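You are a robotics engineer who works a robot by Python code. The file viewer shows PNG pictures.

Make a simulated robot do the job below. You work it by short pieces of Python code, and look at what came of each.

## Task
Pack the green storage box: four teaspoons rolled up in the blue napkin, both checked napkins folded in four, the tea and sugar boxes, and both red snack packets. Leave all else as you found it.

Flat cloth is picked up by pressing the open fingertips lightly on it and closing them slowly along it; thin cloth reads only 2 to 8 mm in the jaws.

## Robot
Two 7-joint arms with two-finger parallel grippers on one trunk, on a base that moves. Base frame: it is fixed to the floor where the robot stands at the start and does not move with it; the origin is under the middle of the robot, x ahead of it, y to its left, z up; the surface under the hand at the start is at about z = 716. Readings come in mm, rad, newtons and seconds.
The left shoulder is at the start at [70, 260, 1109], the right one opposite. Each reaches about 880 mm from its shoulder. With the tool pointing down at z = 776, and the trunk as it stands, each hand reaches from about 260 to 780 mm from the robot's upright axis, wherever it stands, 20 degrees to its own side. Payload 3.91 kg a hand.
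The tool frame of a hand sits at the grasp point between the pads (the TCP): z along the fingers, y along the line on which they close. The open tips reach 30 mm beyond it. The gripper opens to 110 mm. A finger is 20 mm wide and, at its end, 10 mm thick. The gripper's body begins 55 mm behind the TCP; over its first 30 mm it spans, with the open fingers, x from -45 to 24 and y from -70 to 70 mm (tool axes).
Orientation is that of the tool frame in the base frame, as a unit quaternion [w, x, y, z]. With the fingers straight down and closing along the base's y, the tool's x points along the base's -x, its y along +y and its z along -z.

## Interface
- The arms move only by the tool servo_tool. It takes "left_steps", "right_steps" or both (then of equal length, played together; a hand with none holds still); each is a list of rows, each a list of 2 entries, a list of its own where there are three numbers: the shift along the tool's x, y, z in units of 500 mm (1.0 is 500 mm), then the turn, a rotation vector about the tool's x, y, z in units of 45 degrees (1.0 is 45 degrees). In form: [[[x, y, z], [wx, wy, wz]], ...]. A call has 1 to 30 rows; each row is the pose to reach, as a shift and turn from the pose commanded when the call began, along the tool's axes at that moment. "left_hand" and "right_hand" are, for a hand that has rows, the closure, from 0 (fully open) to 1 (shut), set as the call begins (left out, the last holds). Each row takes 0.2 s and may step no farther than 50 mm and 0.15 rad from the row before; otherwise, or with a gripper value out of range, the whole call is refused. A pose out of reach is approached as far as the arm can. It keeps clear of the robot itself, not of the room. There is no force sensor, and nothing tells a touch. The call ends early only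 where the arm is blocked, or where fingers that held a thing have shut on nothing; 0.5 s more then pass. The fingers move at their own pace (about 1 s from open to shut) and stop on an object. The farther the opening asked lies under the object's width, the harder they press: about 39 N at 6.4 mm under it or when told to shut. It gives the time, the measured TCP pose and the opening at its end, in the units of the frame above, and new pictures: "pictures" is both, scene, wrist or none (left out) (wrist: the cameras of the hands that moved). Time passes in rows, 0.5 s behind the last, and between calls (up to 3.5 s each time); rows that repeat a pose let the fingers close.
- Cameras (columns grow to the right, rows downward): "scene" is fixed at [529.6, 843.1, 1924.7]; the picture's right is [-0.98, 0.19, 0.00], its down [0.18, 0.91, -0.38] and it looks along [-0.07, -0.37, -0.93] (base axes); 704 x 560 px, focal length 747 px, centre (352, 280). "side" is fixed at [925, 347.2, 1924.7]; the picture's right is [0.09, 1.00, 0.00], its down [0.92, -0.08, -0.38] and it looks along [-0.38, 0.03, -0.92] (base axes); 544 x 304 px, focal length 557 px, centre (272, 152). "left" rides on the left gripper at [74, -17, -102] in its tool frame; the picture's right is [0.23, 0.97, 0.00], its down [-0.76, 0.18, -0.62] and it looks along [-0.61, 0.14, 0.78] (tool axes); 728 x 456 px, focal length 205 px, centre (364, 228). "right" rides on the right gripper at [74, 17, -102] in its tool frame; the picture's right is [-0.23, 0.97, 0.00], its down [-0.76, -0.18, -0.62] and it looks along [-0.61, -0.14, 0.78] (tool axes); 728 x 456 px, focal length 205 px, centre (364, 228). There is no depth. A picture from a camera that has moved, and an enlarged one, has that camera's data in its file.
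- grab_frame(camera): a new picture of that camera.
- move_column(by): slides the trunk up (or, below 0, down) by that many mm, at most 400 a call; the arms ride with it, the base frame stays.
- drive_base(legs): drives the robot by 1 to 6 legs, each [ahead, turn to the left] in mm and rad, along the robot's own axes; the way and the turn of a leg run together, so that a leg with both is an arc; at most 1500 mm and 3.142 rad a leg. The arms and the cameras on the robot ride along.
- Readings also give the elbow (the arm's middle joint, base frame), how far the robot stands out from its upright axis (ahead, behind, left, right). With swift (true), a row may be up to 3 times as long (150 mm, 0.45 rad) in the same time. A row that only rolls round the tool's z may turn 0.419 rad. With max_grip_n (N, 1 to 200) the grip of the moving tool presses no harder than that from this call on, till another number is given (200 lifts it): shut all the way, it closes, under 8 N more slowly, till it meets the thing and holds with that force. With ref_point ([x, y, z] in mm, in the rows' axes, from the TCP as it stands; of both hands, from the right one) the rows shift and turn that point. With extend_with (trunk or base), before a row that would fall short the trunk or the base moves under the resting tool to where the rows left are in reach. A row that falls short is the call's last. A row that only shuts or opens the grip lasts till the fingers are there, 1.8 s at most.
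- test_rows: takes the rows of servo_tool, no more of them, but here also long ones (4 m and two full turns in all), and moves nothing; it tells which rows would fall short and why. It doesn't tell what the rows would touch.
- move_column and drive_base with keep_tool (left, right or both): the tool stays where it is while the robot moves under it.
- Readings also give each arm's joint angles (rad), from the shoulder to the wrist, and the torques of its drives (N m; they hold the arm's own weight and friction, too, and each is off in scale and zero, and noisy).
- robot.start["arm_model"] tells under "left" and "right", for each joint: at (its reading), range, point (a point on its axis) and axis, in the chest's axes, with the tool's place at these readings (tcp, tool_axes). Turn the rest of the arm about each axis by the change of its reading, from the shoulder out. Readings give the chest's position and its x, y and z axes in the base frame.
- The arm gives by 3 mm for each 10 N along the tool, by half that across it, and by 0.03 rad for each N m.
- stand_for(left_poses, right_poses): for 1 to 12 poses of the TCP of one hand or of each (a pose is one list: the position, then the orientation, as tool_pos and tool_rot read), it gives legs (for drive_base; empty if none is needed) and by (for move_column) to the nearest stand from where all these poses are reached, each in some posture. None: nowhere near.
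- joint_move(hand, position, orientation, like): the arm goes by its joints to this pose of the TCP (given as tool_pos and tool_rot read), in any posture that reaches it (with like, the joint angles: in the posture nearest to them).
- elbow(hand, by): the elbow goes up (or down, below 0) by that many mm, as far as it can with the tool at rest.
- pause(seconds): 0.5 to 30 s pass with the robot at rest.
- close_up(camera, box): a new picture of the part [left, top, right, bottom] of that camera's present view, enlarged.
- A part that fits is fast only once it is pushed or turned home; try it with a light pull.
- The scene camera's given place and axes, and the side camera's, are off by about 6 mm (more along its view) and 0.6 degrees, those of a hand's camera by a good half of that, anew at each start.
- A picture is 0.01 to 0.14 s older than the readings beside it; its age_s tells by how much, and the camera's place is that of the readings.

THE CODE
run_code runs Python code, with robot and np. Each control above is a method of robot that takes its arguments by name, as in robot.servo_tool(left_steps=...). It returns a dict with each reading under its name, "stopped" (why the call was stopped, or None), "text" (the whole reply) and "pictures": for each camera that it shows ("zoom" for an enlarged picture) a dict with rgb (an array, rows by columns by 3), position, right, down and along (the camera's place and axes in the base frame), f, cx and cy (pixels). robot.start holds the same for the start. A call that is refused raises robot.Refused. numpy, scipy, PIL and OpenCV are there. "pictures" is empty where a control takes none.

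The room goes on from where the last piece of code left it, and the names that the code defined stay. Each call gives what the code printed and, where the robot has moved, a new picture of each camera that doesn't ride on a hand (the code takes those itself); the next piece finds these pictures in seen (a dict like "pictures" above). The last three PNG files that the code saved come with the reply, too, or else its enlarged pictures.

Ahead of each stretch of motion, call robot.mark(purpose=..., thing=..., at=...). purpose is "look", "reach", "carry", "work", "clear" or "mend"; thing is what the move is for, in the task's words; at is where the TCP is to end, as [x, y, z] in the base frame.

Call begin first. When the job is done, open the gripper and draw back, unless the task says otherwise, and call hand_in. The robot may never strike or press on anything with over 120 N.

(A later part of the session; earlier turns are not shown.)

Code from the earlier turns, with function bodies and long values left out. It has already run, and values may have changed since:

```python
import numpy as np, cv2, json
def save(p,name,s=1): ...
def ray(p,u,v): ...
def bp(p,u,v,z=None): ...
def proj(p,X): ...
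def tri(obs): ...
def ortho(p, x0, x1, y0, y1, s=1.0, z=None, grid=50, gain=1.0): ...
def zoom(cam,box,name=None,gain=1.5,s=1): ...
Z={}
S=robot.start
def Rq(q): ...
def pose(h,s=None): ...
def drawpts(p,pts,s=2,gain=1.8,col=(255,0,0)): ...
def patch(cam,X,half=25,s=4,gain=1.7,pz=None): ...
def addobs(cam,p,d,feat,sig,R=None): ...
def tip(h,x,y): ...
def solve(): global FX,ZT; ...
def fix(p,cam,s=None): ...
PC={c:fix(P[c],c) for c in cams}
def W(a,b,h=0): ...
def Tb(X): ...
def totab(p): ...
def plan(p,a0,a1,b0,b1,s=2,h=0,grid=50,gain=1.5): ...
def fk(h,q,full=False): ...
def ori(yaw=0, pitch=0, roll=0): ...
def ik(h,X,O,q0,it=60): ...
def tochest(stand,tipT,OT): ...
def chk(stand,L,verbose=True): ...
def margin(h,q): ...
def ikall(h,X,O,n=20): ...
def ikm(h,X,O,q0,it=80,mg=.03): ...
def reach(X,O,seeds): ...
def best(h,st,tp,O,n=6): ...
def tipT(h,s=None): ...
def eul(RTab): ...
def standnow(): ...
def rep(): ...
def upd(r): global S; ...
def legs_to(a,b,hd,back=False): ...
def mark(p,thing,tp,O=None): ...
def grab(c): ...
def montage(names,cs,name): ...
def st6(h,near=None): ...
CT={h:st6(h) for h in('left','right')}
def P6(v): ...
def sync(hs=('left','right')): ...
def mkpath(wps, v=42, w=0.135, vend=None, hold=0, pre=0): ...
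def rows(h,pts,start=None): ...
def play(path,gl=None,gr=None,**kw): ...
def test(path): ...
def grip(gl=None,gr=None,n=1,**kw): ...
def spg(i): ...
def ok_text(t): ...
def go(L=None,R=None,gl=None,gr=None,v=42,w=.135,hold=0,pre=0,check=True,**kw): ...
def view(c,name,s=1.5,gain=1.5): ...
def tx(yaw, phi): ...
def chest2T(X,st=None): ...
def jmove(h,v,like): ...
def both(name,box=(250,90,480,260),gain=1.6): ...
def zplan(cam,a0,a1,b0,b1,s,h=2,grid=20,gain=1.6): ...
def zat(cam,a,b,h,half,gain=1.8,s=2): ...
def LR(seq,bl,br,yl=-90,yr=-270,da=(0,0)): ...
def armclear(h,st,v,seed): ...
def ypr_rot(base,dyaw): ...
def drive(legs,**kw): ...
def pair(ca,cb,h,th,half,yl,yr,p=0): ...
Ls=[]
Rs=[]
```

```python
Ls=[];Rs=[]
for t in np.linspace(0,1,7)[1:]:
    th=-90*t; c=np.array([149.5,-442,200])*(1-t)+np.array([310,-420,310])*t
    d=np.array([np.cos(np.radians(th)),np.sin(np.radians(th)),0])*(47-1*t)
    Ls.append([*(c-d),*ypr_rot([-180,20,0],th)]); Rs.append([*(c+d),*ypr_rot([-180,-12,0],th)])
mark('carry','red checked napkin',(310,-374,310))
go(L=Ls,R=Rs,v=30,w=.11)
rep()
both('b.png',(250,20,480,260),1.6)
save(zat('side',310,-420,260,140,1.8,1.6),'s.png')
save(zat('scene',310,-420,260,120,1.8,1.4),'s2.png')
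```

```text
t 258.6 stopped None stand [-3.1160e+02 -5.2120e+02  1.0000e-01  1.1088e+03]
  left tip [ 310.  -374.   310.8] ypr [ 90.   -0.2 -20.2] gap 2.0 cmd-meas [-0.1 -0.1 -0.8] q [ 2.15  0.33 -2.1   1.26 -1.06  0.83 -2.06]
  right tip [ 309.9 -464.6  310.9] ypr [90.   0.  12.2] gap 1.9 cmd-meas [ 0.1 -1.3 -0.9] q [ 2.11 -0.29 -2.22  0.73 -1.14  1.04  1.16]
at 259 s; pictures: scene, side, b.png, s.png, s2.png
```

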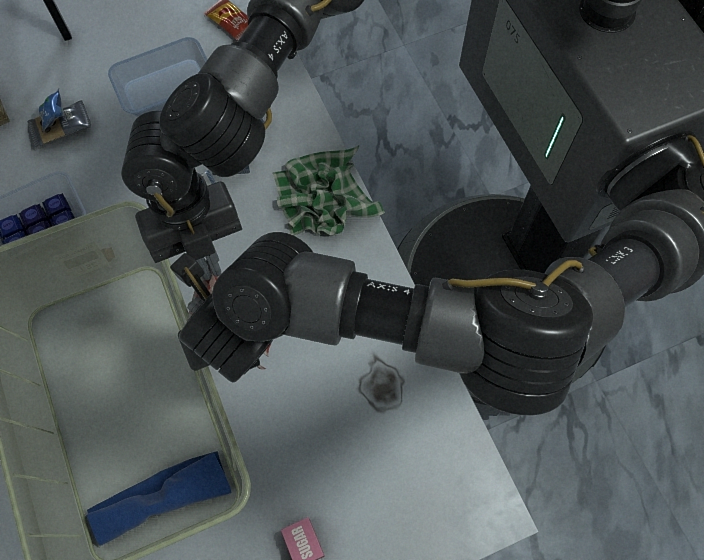

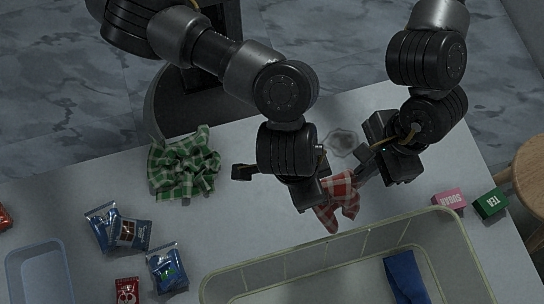

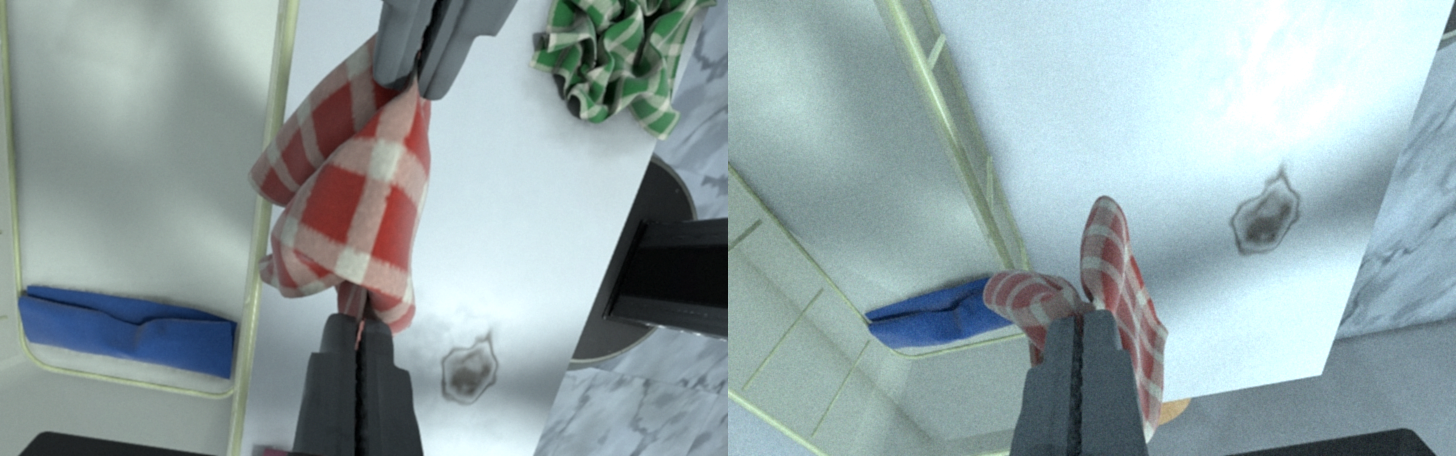

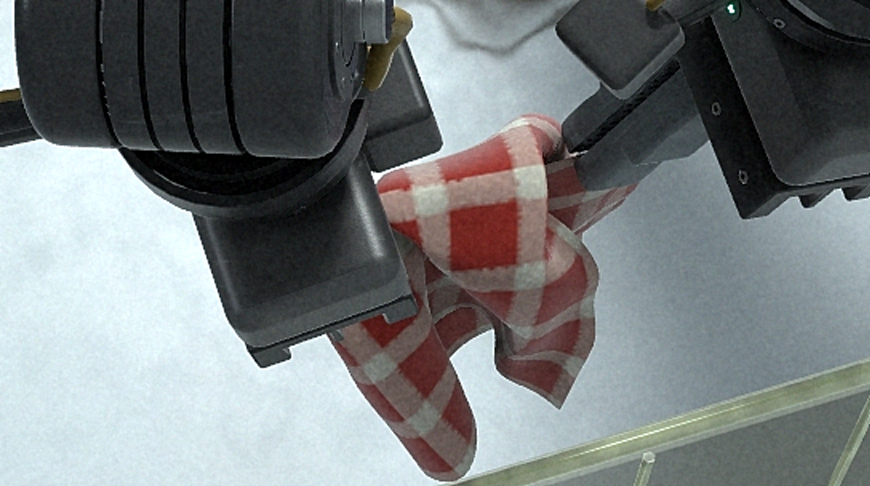

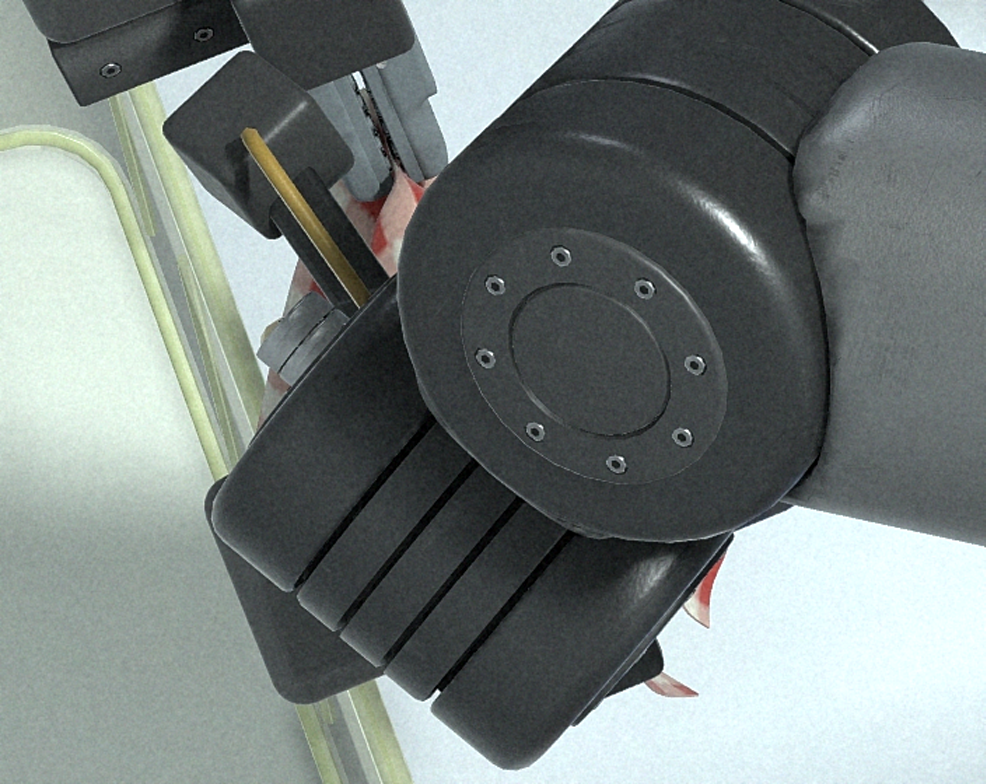

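```python
def ray_pts(z,u,v,s,hs):
    return [np.round(Tb(bp(z,u/s,v/s,715+h)),0) if False else None for h in hs]
view('right','r.png',1.6,1.3)
view('left','l.png',1.6,1.3)
save(zat('scene',290,-380,220,120,1.8,1.4),'s2.png')
```

```text
at 259 s; pictures: r.png, l.png, s2.png
```

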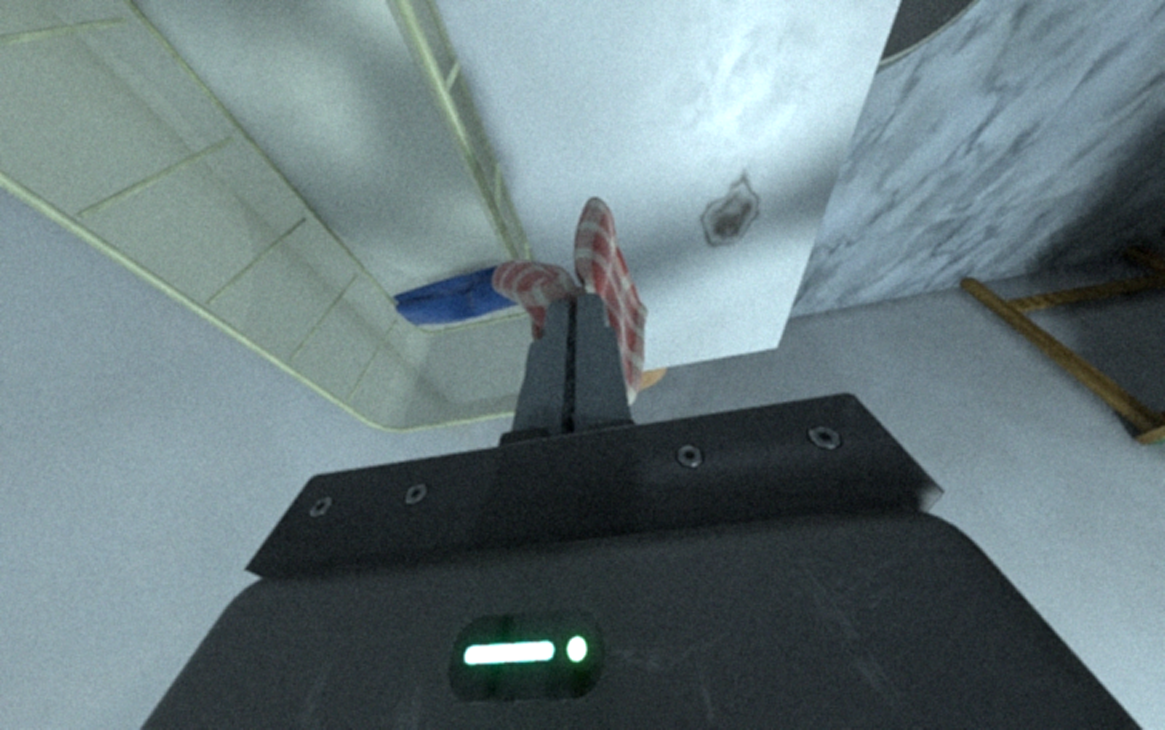

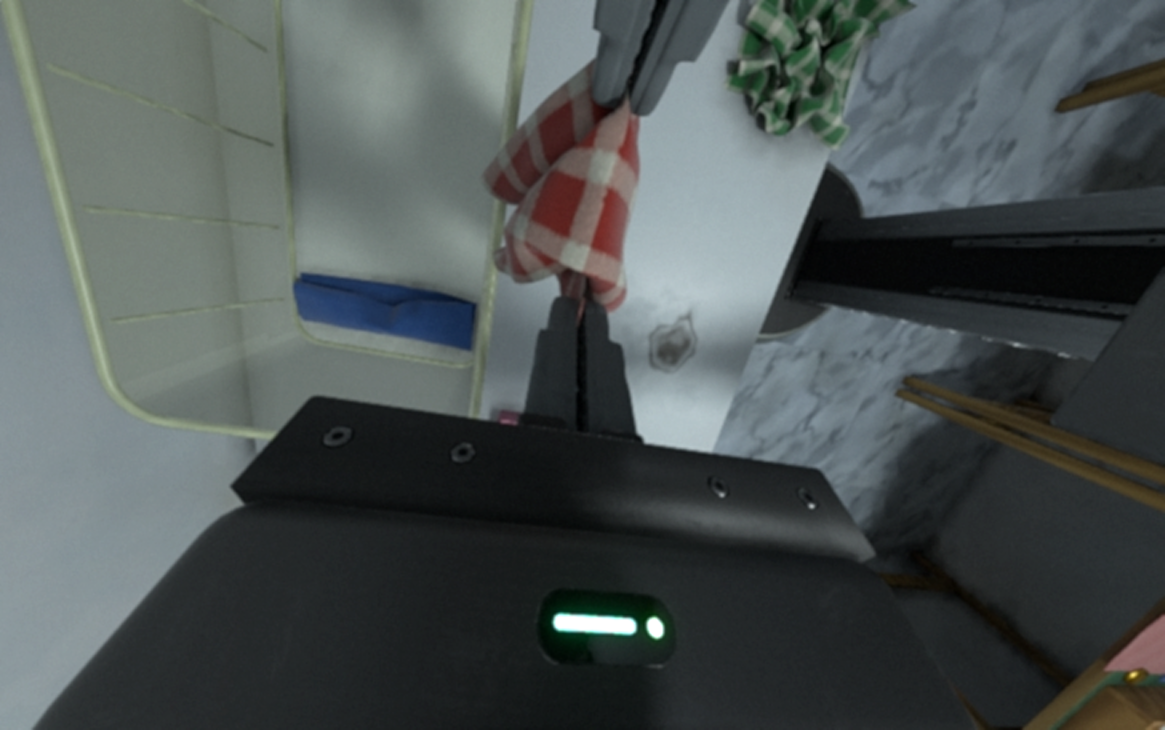

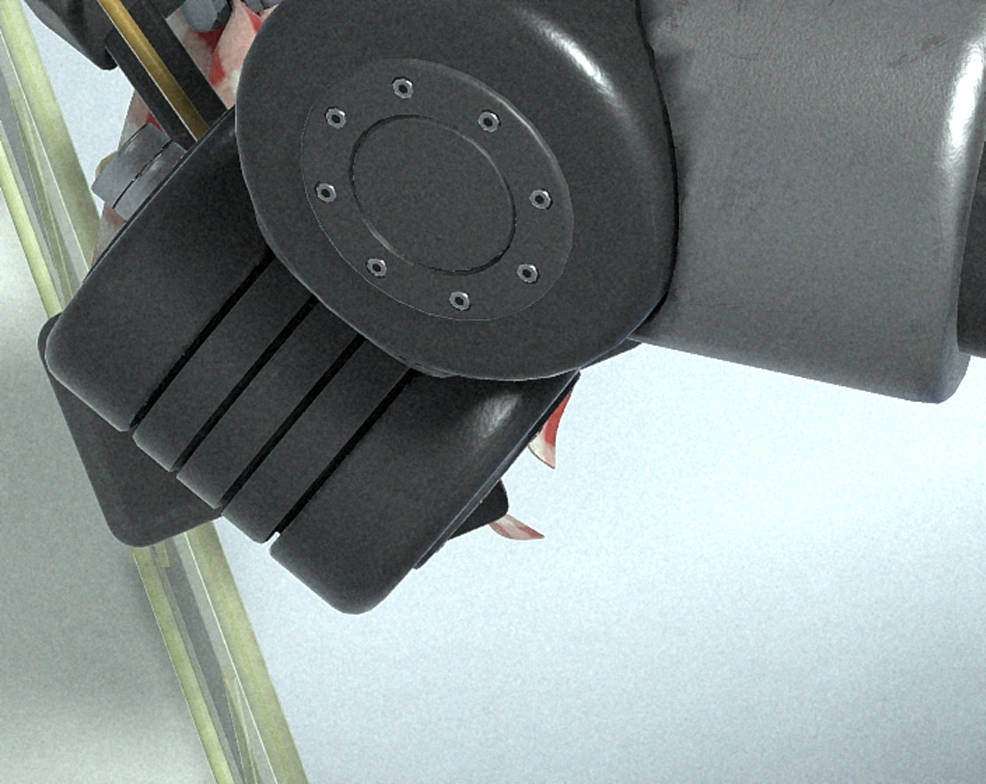

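```python
zs=Z['scene']
for u,v in [(553,467),(543,538)]:
    print([Tb(bp(zs,u/1.4,v/1.4,715+h)).round(0) for h in (190,205,220)])
pr=PC['right'];pl=PC['left'];zd=Z['side']
print('far tube',[ (Tb(x).round(0),np.round(e,1)) for x,e in [tri([(zd,447/1.6,478/1.6),(pl,492/1.6,188/1.6),(pr,497/1.6,275/1.6)])]])
print('far corner',[ (Tb(x).round(0),np.round(e,1)) for x,e in [tri([(zd,561/1.6,408/1.6),(pl,494/1.6,257/1.6)])]])
for h in (190,205,220): print('near tube',Tb(bp(pr,595/1.6,199/1.6,715+h)).round(0),'near mid',Tb(bp(pr,645/1.6,310/1.6,715+h)).round(0),'near corner',Tb(bp(pr,632/1.6,402/1.6,715+h)).round(0))
print(S.keys())
```

```text
[array([ 283., -367.,  190.]), array([ 283., -362.,  205.]), array([ 283., -357.,  220.])]
[array([ 292., -351.,  190.]), array([ 292., -346.,  205.]), array([ 292., -342.,  220.])]
far tube [(array([ 374., -432.,  211.]), array([2. , 2.7, 3. ]))]
far corner [(array([ 363., -389.,  219.]), array([2.3, 2.3]))]
near tube [ 296. -459.  190.] near mid [ 270. -350.  190.] near corner [ 299. -197.  190.]
near tube [ 295. -466.  205.] near mid [ 272. -364.  205.] near corner [ 298. -221.  205.]
near tube [ 295. -473.  220.] near mid [ 273. -378.  220.] near corner [ 298. -245.  220.]
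dict_keys(['stopped', 'text', 'time', 'left_tool_pos', 'left_tool_rot', 'left_finger_gap', 'left_joint angles', 'left_joint torques', 'left_elbow', 'right_tool_pos', 'right_tool_rot', 'right_finger_gap', 'right_joint angles', 'right_joint torques', 'right_elbow', "left joints allow a turn about the tool's z of", "right joints allow a turn about the tool's z of", 'trunk travel left (down, up)', 'robot x, y, heading', 'stands out', 'chest position', 'chest axes', 'pictures'])
at 259 s; pictures: none, as the robot has not moved
```

```python
qL=np.array(S['left_joint angles']);qR=np.array(S['right_joint angles'])
for st in [(-150,-521,0,1109),(-148,-514,5,1109),(-148,-507,10,1109),(-170,-510,8,1109)]:
    print(st)
    for a,h,p in [(612,300,15),(612,110,18),(490,14,15)]:
        print('  ',a,h,'L',armclear('left',st,[a,-348,h,-270,p,-20],qL)[:4],'R',armclear('right',st,[a,-440,h,-270,p,12],qR)[:4])
```

```text
(-150, -521, 0, 1109)
   612 300 L (array([ 2.  ,  0.14, -2.29,  0.7 , -0.9 ,  0.88, -2.22]), np.float64(0.2), 'rimdist', 278) R (array([ 1.97, -0.37, -2.54,  0.47, -0.64,  0.98,  1.45]), np.float64(35.4), 'rimdist', 256)
   612 110 L (array([ 1.72,  0.27, -2.16,  0.93, -0.68,  0.44, -2.17]), np.float64(0.0), 'rimdist', 206) R (array([ 1.67, -0.37, -2.54,  0.48, -0.58,  0.65,  1.43]), np.float64(22.2), 'rimdist', 191)
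   490 14 L (array([ 1.61,  0.5 , -2.09,  1.48, -0.64,  0.04, -2.08]), np.float64(0.0), 'rimdist', 69) R (array([ 1.54, -0.19, -2.01,  0.96, -0.91,  0.05,  1.27]), np.float64(0.1), 'rimdist', 72)
(-148, -514, 5, 1109)
   612 300 L (array([ 1.93, -0.07, -2.43,  0.44, -0.8 ,  1.09, -2.17]), np.float64(0.3), 'rimdist', 277) R (array([ 1.99, -0.29, -2.54,  0.51, -0.69,  1.01,  1.44]), np.float64(29.1), 'rimdist', 262)
   612 110 L (array([ 1.68,  0.08, -2.19,  0.73, -0.68,  0.55, -2.19]), np.float64(0.1), 'rimdist', 206) R (array([ 1.61, -0.33, -2.43,  0.32, -0.81,  0.67,  1.2 ]), np.float64(0.1), 'rimdist', 198)
   490 14 L (array([ 1.6 ,  0.35, -2.09,  1.37, -0.64,  0.09, -2.09]), np.float64(0.0), 'rimdist', 69) R (array([ 1.55, -0.02, -1.97,  1.15, -0.93, -0.06,  1.33]), np.float64(0.1), 'rimdist', 72)
(-148, -507, 10, 1109)
   612 300 L (array([ 1.93, -0.16, -2.54,  0.45, -0.44,  1.14, -1.85]), np.float64(15.0), 'rimdist', 270) R (array([ 1.96, -0.22, -2.5 ,  0.43, -0.96,  0.98,  1.19]), np.float64(0.1), 'rimdist', 278)
   612 110 L (array([ 1.6 , -0.16, -2.34,  0.37, -0.62,  0.79, -2.18]), np.float64(0.3), 'rimdist', 192) R (array([ 1.69, -0.06, -2.11,  0.7 , -0.93,  0.31,  1.15]), np.float64(0.0), 'rimdist', 207)
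   490 14 L (array([ 1.59,  0.2 , -2.09,  1.24, -0.64,  0.16, -2.11]), np.float64(0.1), 'rimdist', 69) R (array([ 1.55,  0.13, -1.94,  1.31, -0.95, -0.14,  1.39]), np.float64(0.1), 'rimdist', 72)
(-170, -510, 8, 1109)
   612 300 L (array([ 1.94, -0.09, -2.54,  0.51, -0.32,  1.11, -1.75]), np.float64(39.6), 'rimdist', 263) R (array([ 2.03, -0.17, -2.54,  0.68, -0.57,  0.93,  1.55]), np.float64(37.1), 'rimdist', 254)
   612 110 L (array([ 1.56, -0.16, -2.54,  0.25, -0.42,  0.93, -1.99]), np.float64(2.7), 'rimdist', 175) R (array([ 1.59, -0.28, -2.52,  0.27, -0.74,  0.75,  1.26]), np.float64(0.2), 'rimdist', 191)
   490 14 L (array([ 1.58,  0.21, -2.1 ,  1.17, -0.64,  0.21, -2.13]), np.float64(0.1), 'rimdist', 69) R (array([ 1.55,  0.04, -1.98,  1.13, -0.92, -0.04,  1.31]), np.float64(0.1), 'rimdist', 72)
at 259 s; pictures: none, as the robot has not moved
```

```python
mark('carry','red checked napkin',(612,-348,128))
drive([[178,float(np.radians(8))]])
print(CT)
def PP(a,h,p,bl=-348,br=-440): return [a,bl,h,-270,p,-20],[a,br,h,-270,p,12]
def PS(seq,**k):
    x=[PP(*s,**k) for s in seq]; return dict(L=[i[0] for i in x],R=[i[1] for i in x])
go(**PS([(555,262,9),(606,170,16),(612,128,18)]),check='only')
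```

```text
t 261.3 stopped None stand [-135.4 -507.9    8.1 1108.7]
  left tip [ 459.1 -275.8  309.6] ypr [ 97.6   2.6 -20. ] gap 2.0 cmd-meas [0. 0. 0.] q [ 2.15  0.33 -2.1   1.27 -1.06  0.82 -2.06]
  right tip [ 471.8 -365.7  309.5] ypr [97.9 -1.8 12. ] gap 1.9 cmd-meas [0. 0. 0.] q [ 2.1  -0.29 -2.22  0.73 -1.14  1.04  1.16]
{'left': array([ 459.14404448, -275.79916764,  309.63600965, -262.36614963,
          2.58035334,  -19.98996224]), 'right': array([ 471.81819095, -365.65444268,  309.47059466, -262.13594178,
         -1.79961066,   12.00504675])}
8 every row is in reach
at 263 s; pictures: scene, side
```

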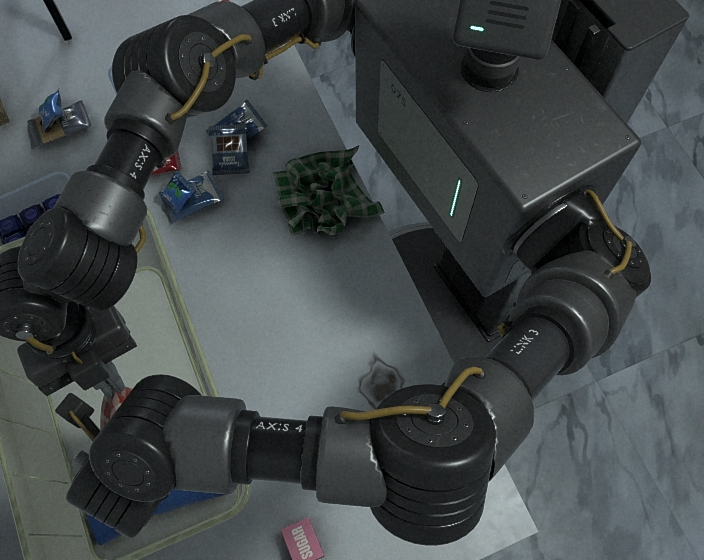

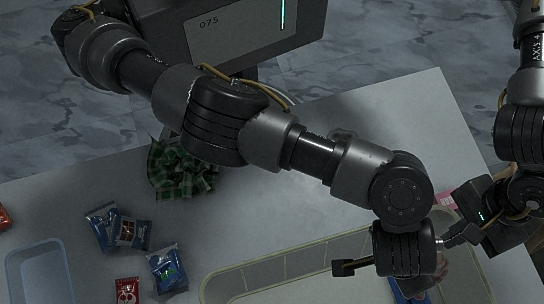

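```python
go(**PS([(555,262,9),(602,175,16),(610,128,18)]),v=[36,32,22])
rep()
view('left','l.png',1.6,1.3); view('right','r.png',1.6,1.3)
save(zat('scene',600,-390,60,130,1.8,1.4),'s2.png')
```

```text
t 266.9 stopped None stand [-136.9 -508.9    8.1 1108.8]
  left tip [ 608.6 -349.5  128.9] ypr [ 89.9  18.1 -20. ] gap 2.0 cmd-meas [ 1.4  1.5 -0.9] q [ 1.72  0.02 -2.2   0.76 -0.67  0.56 -2.14]
  right tip [ 609.2 -440.6  129. ] ypr [90.1 17.9 12.1] gap 1.9 cmd-meas [ 0.8  0.7 -1. ] q [ 1.74 -0.08 -2.12  0.77 -0.92  0.33  1.2 ]
at 269 s; pictures: scene, side, l.png, r.png, s2.png
```

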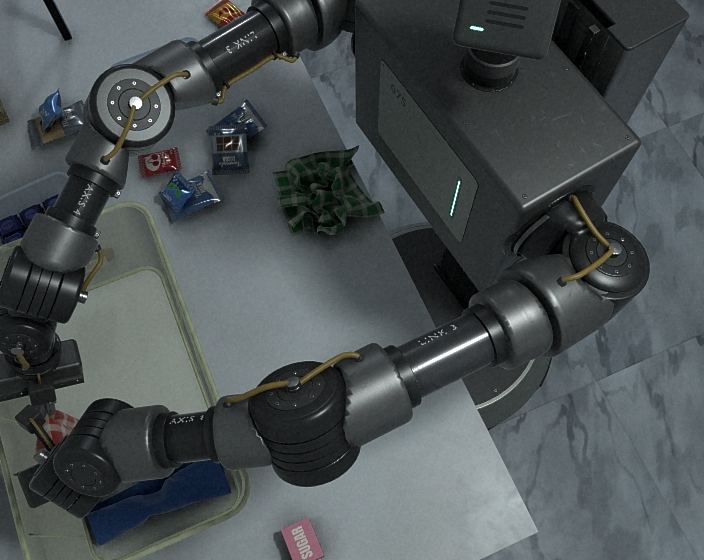

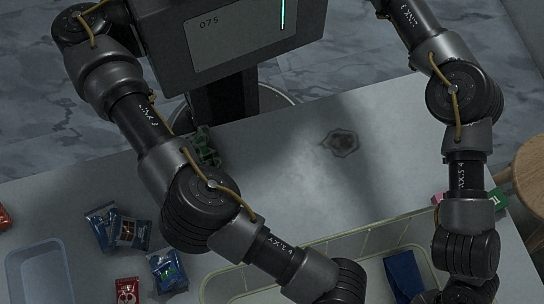

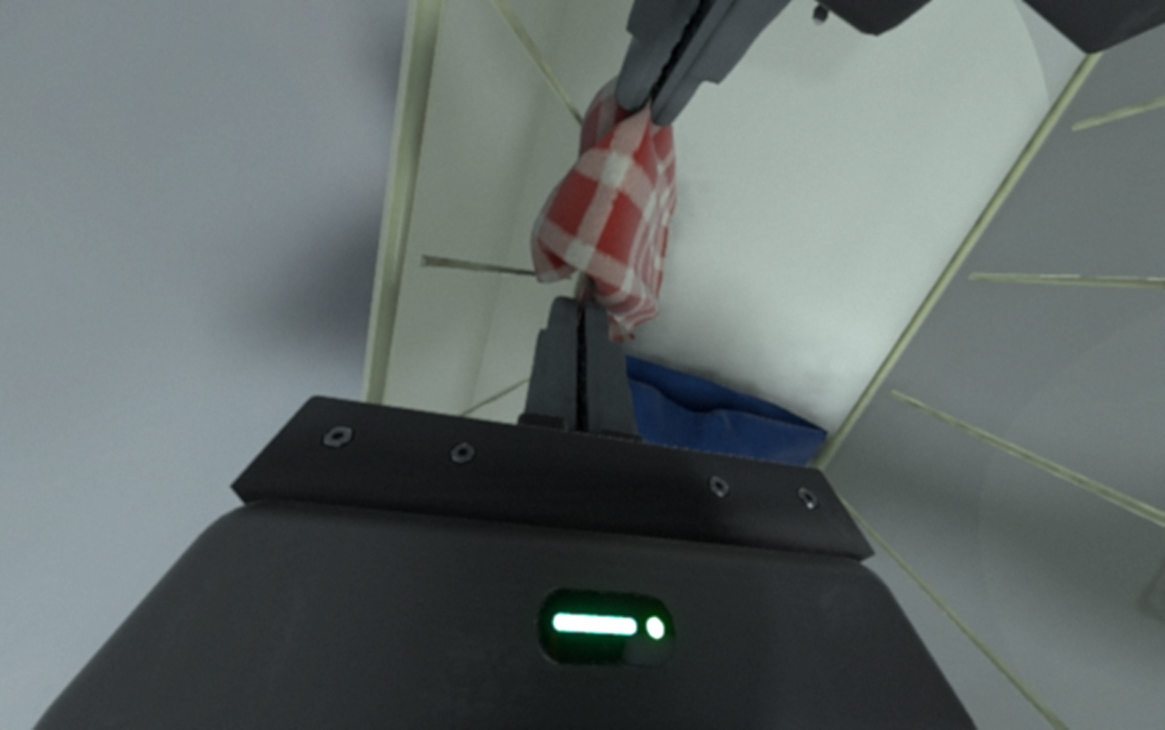

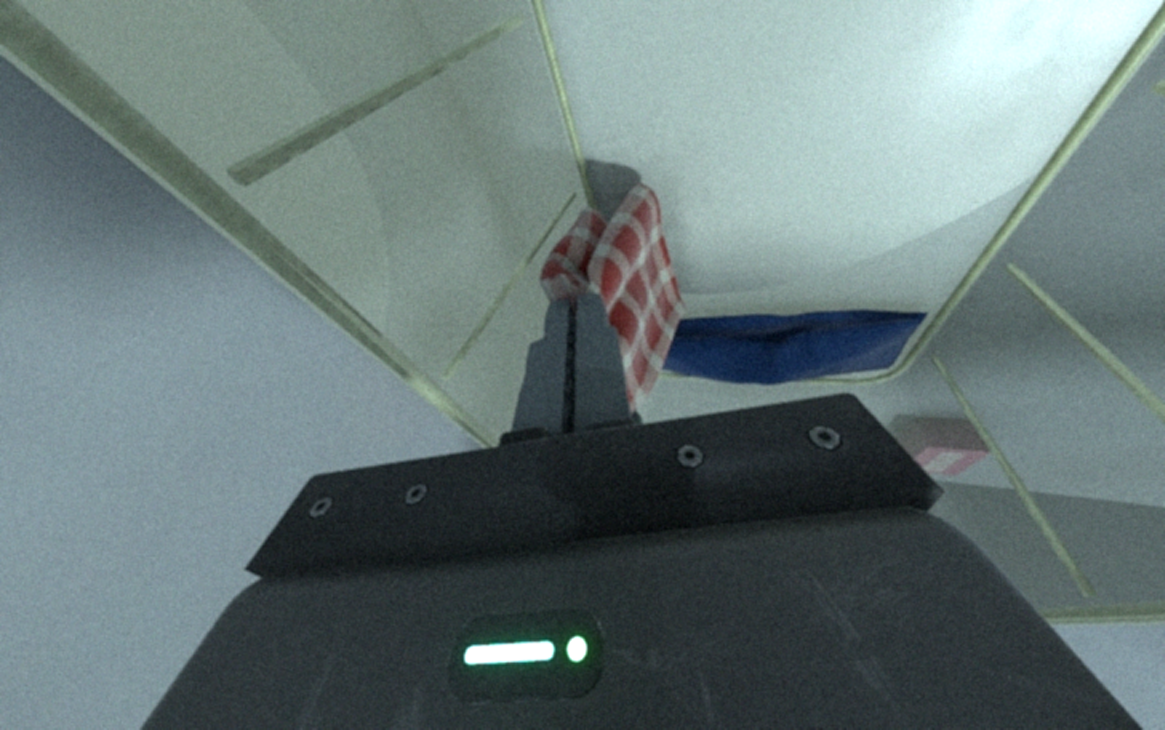

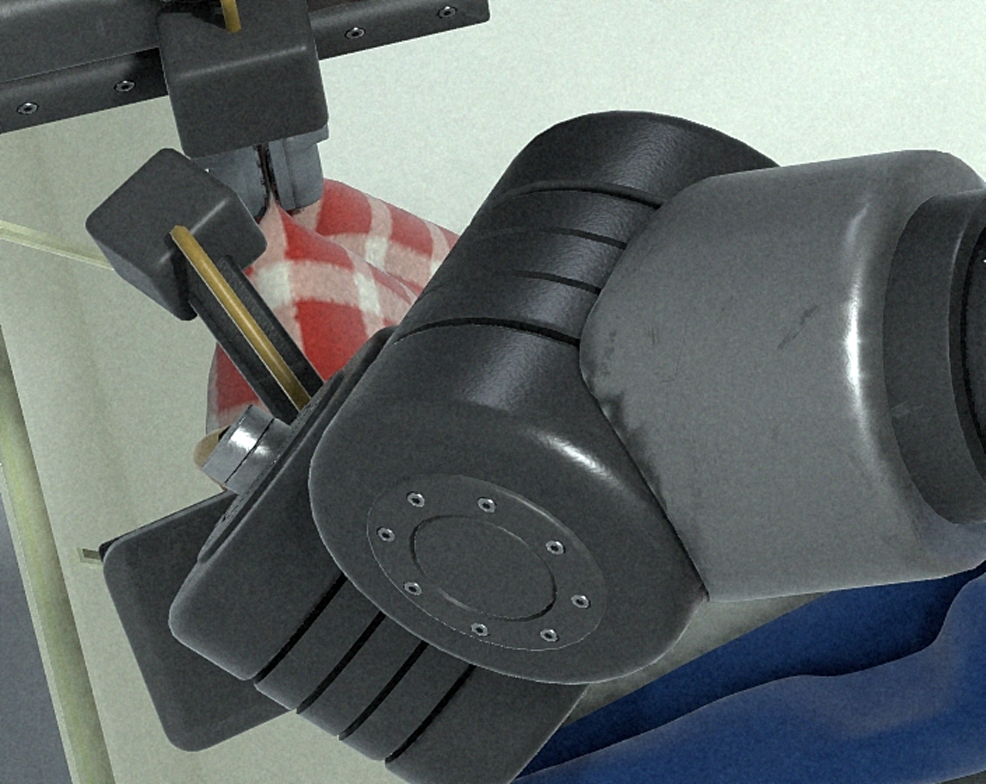

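```python
mark('work','red checked napkin',(495,-348,16))
go(**PS([(606,108,18),(584,98,18),(560,82,18),(540,62,17)]),v=14)
rep()
view('left','l.png',1.6,1.3); view('right','r.png',1.6,1.3)
save(zat('scene',570,-390,30,130,1.8,1.4),'s2.png')
```

```text
t 271.4 stopped None stand [-136.8 -508.9    8.1 1109.1]
  left tip [ 538.7 -348.9   62.8] ypr [ 90.1  17.1 -19.8] gap 2.0 cmd-meas [ 1.4  1.  -0.8] q [ 1.68  0.2  -2.13  1.2  -0.64  0.24 -2.07]
  right tip [ 539.1 -440.5   63.3] ypr [90.  17.3 11.9] gap 1.9 cmd-meas [ 1.1  0.5 -1.2] q [ 1.69  0.04 -2.07  1.19 -0.88  0.04  1.4 ]
at 271 s; pictures: scene, side, l.png, r.png, s2.png
```

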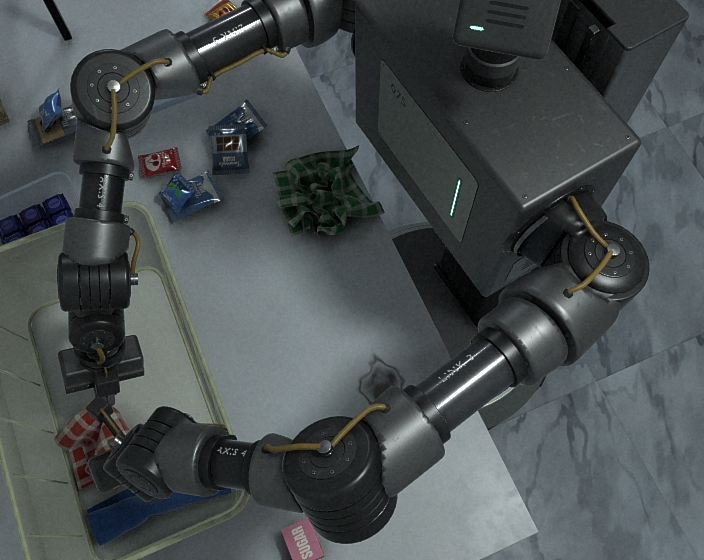

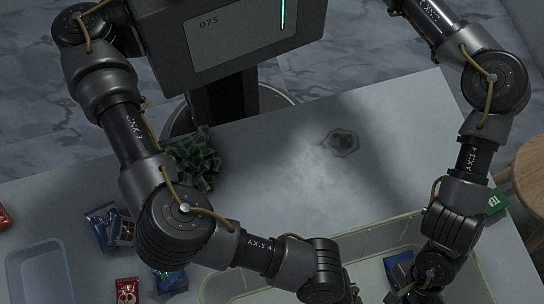

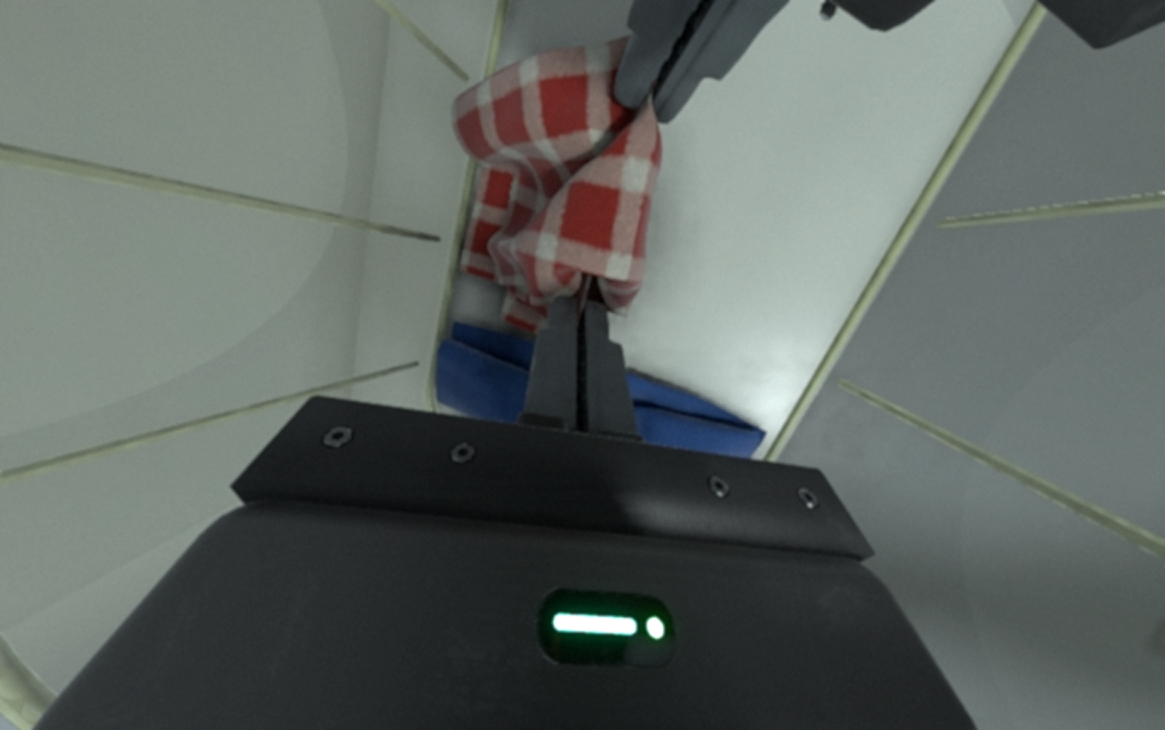

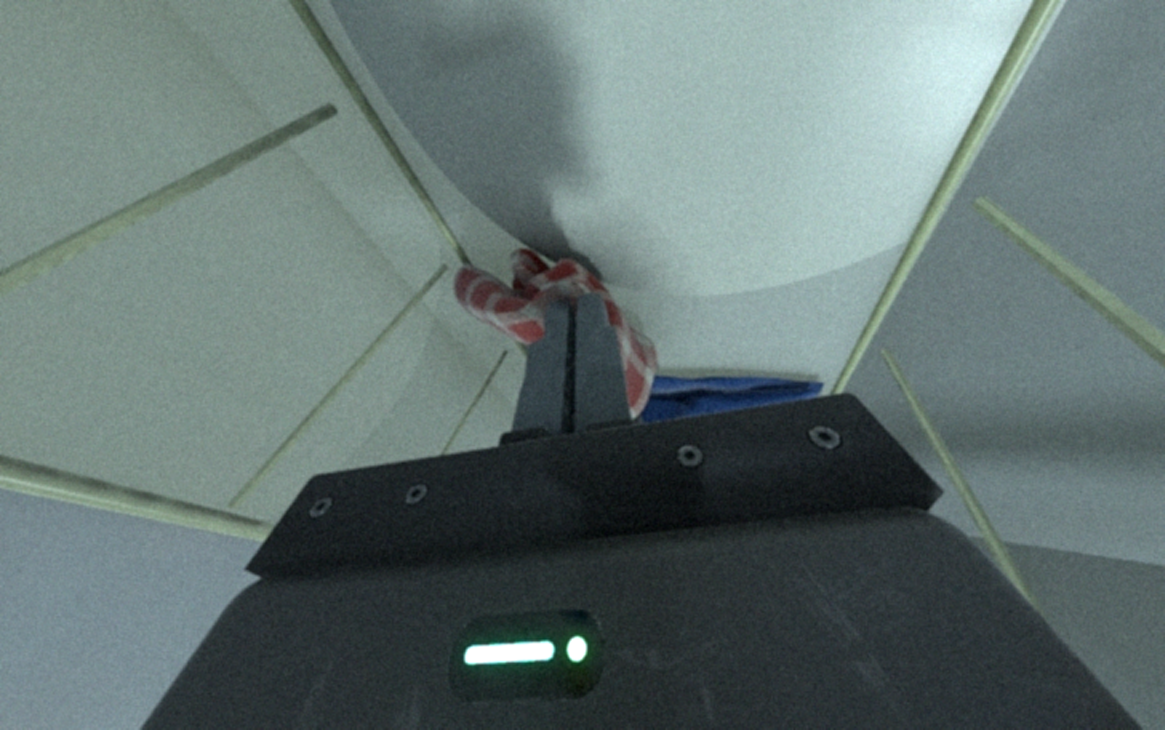

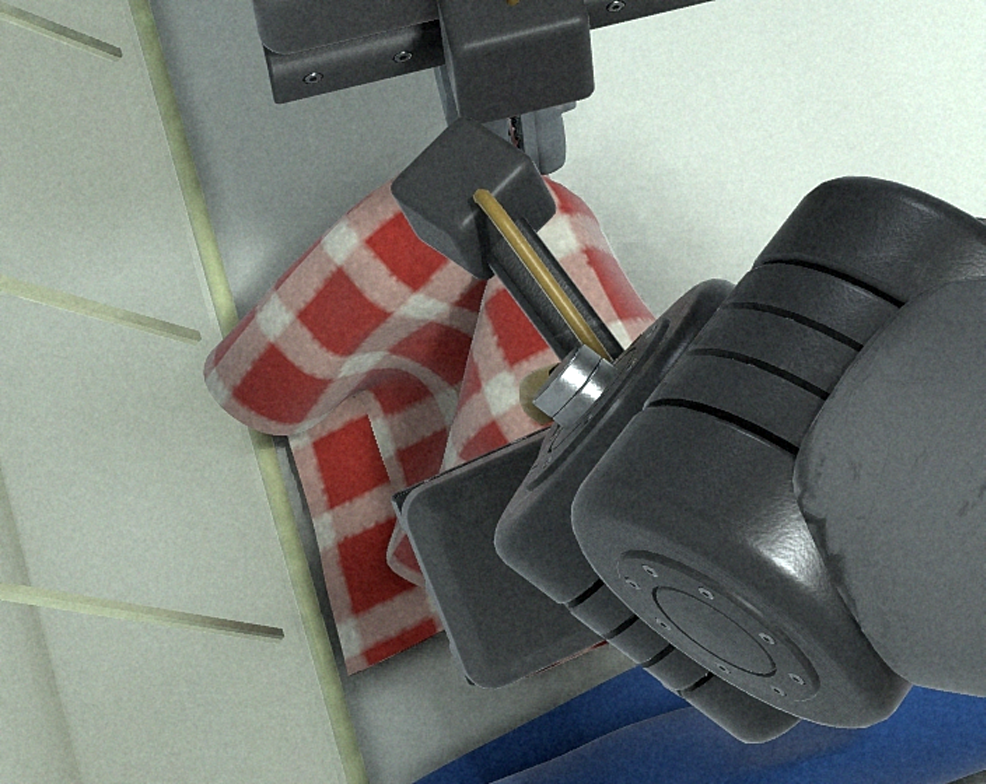

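```python
go(**PS([(518,40,16),(500,23,15),(493,15,15)]),v=12)
rep()
view('left','l.png',1.6,1.3); view('right','r.png',1.6,1.3)
save(zat('scene',560,-390,20,130,1.8,1.4),'s2.png')
```

```text
t 273.3 stopped None stand [-136.9 -508.9    8.1 1108.8]
  left tip [ 491.9 -349.1   16.4] ypr [ 89.6  15.2 -20. ] gap 2.0 cmd-meas [ 1.2  1.1 -1.4] q [ 1.62  0.26 -2.14  1.36 -0.6   0.11 -2.06]
  right tip [ 492.3 -441.2   16.1] ypr [90.1 15.1 12.1] gap 1.9 cmd-meas [ 0.8  1.2 -1.1] q [ 1.62  0.06 -2.08  1.33 -0.85 -0.07  1.48]
at 273 s; pictures: scene, side, l.png, r.png, s2.png
```

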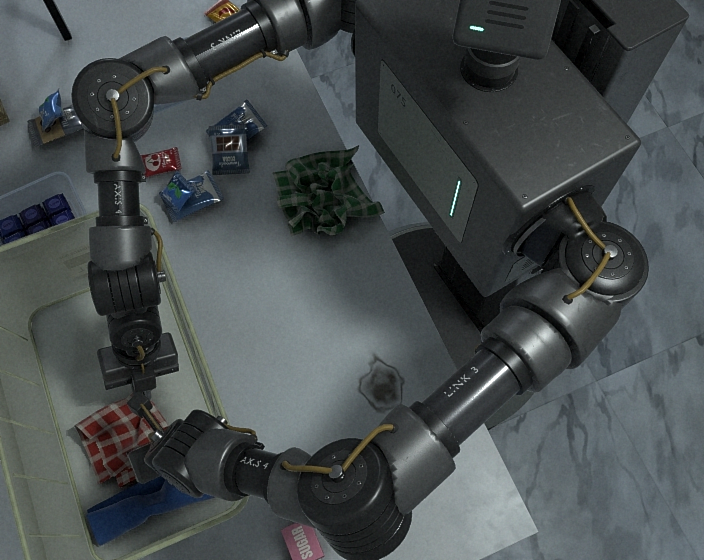

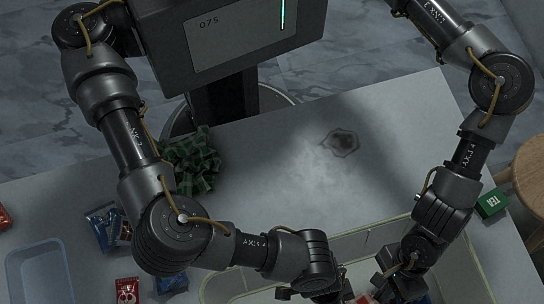

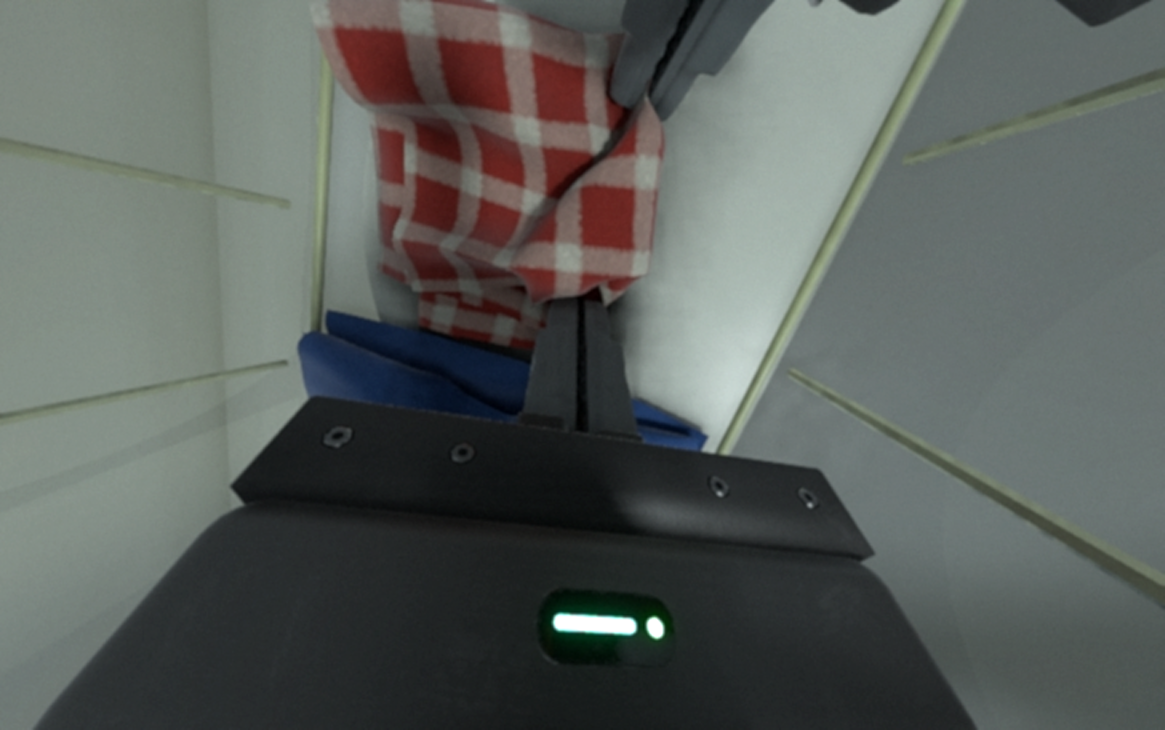

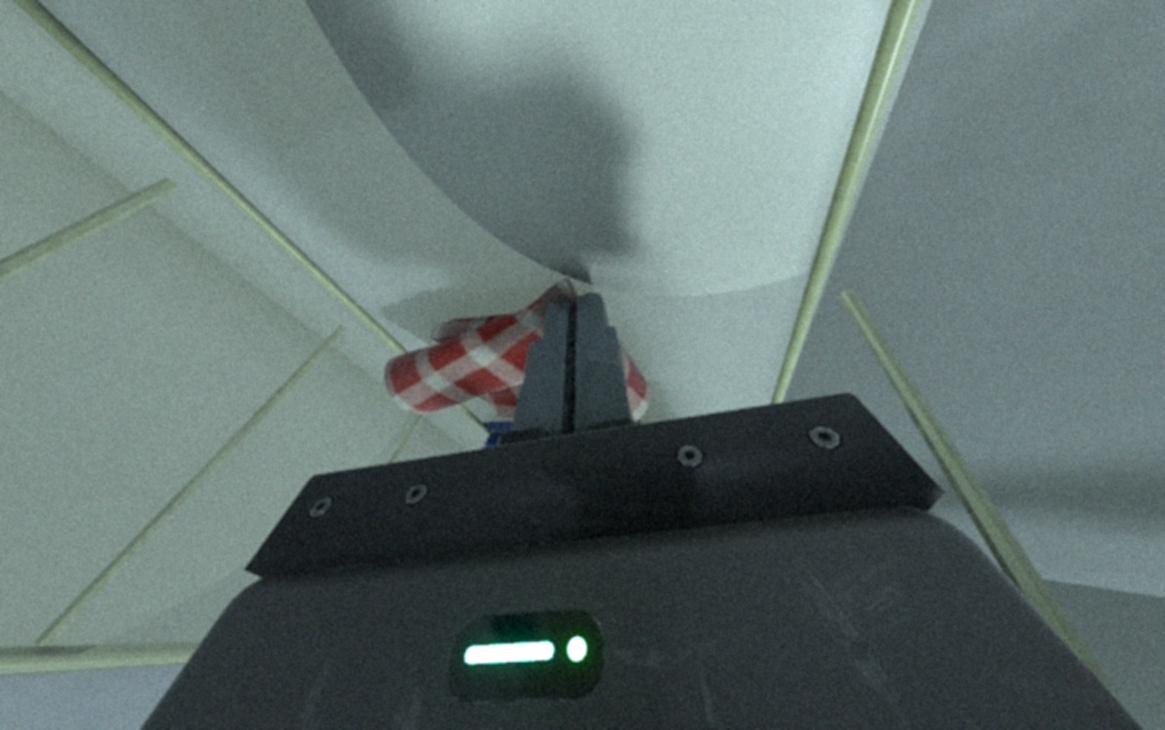

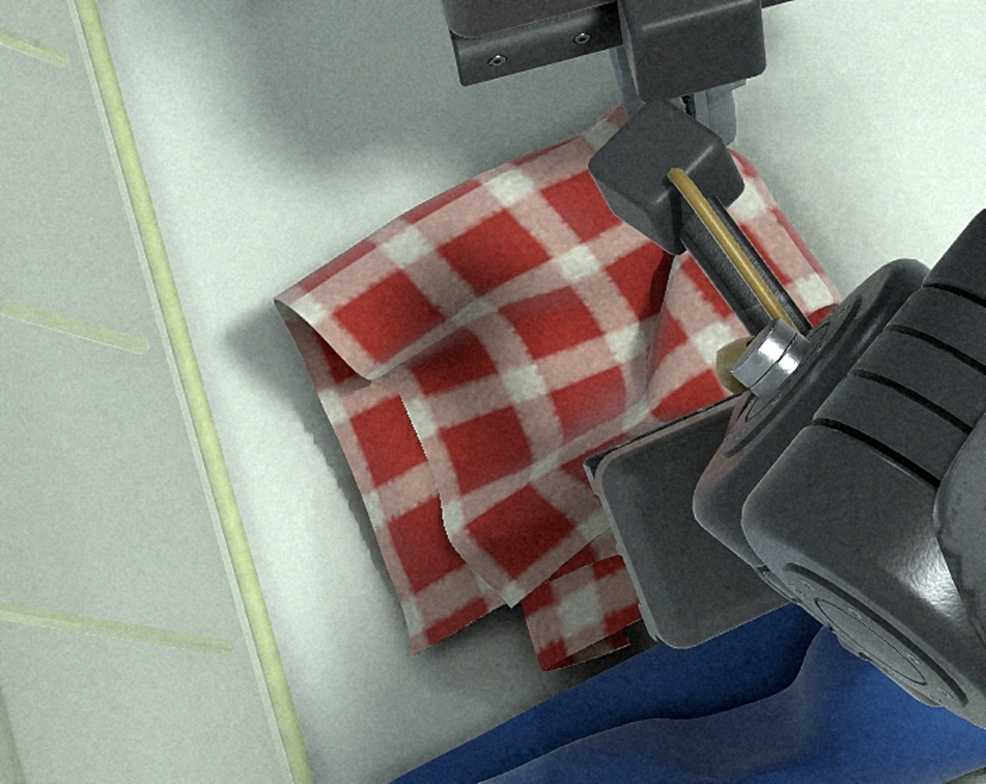

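```python
save(zplan('scene',460,650,-480,-290,5,h=10,gain=1.7),'p1.png')
save(zplan('left',460,650,-480,-290,5,h=10,gain=1.7),'p2.png')
z=fix(zoom('right',[220,130,440,280]),'right'); save(np.clip(z['rgb']*1.5,0,255).astype('u1'),'p3.png',1.5)
```

```text
at 273 s; pictures: p1.png, p2.png, p3.png
```

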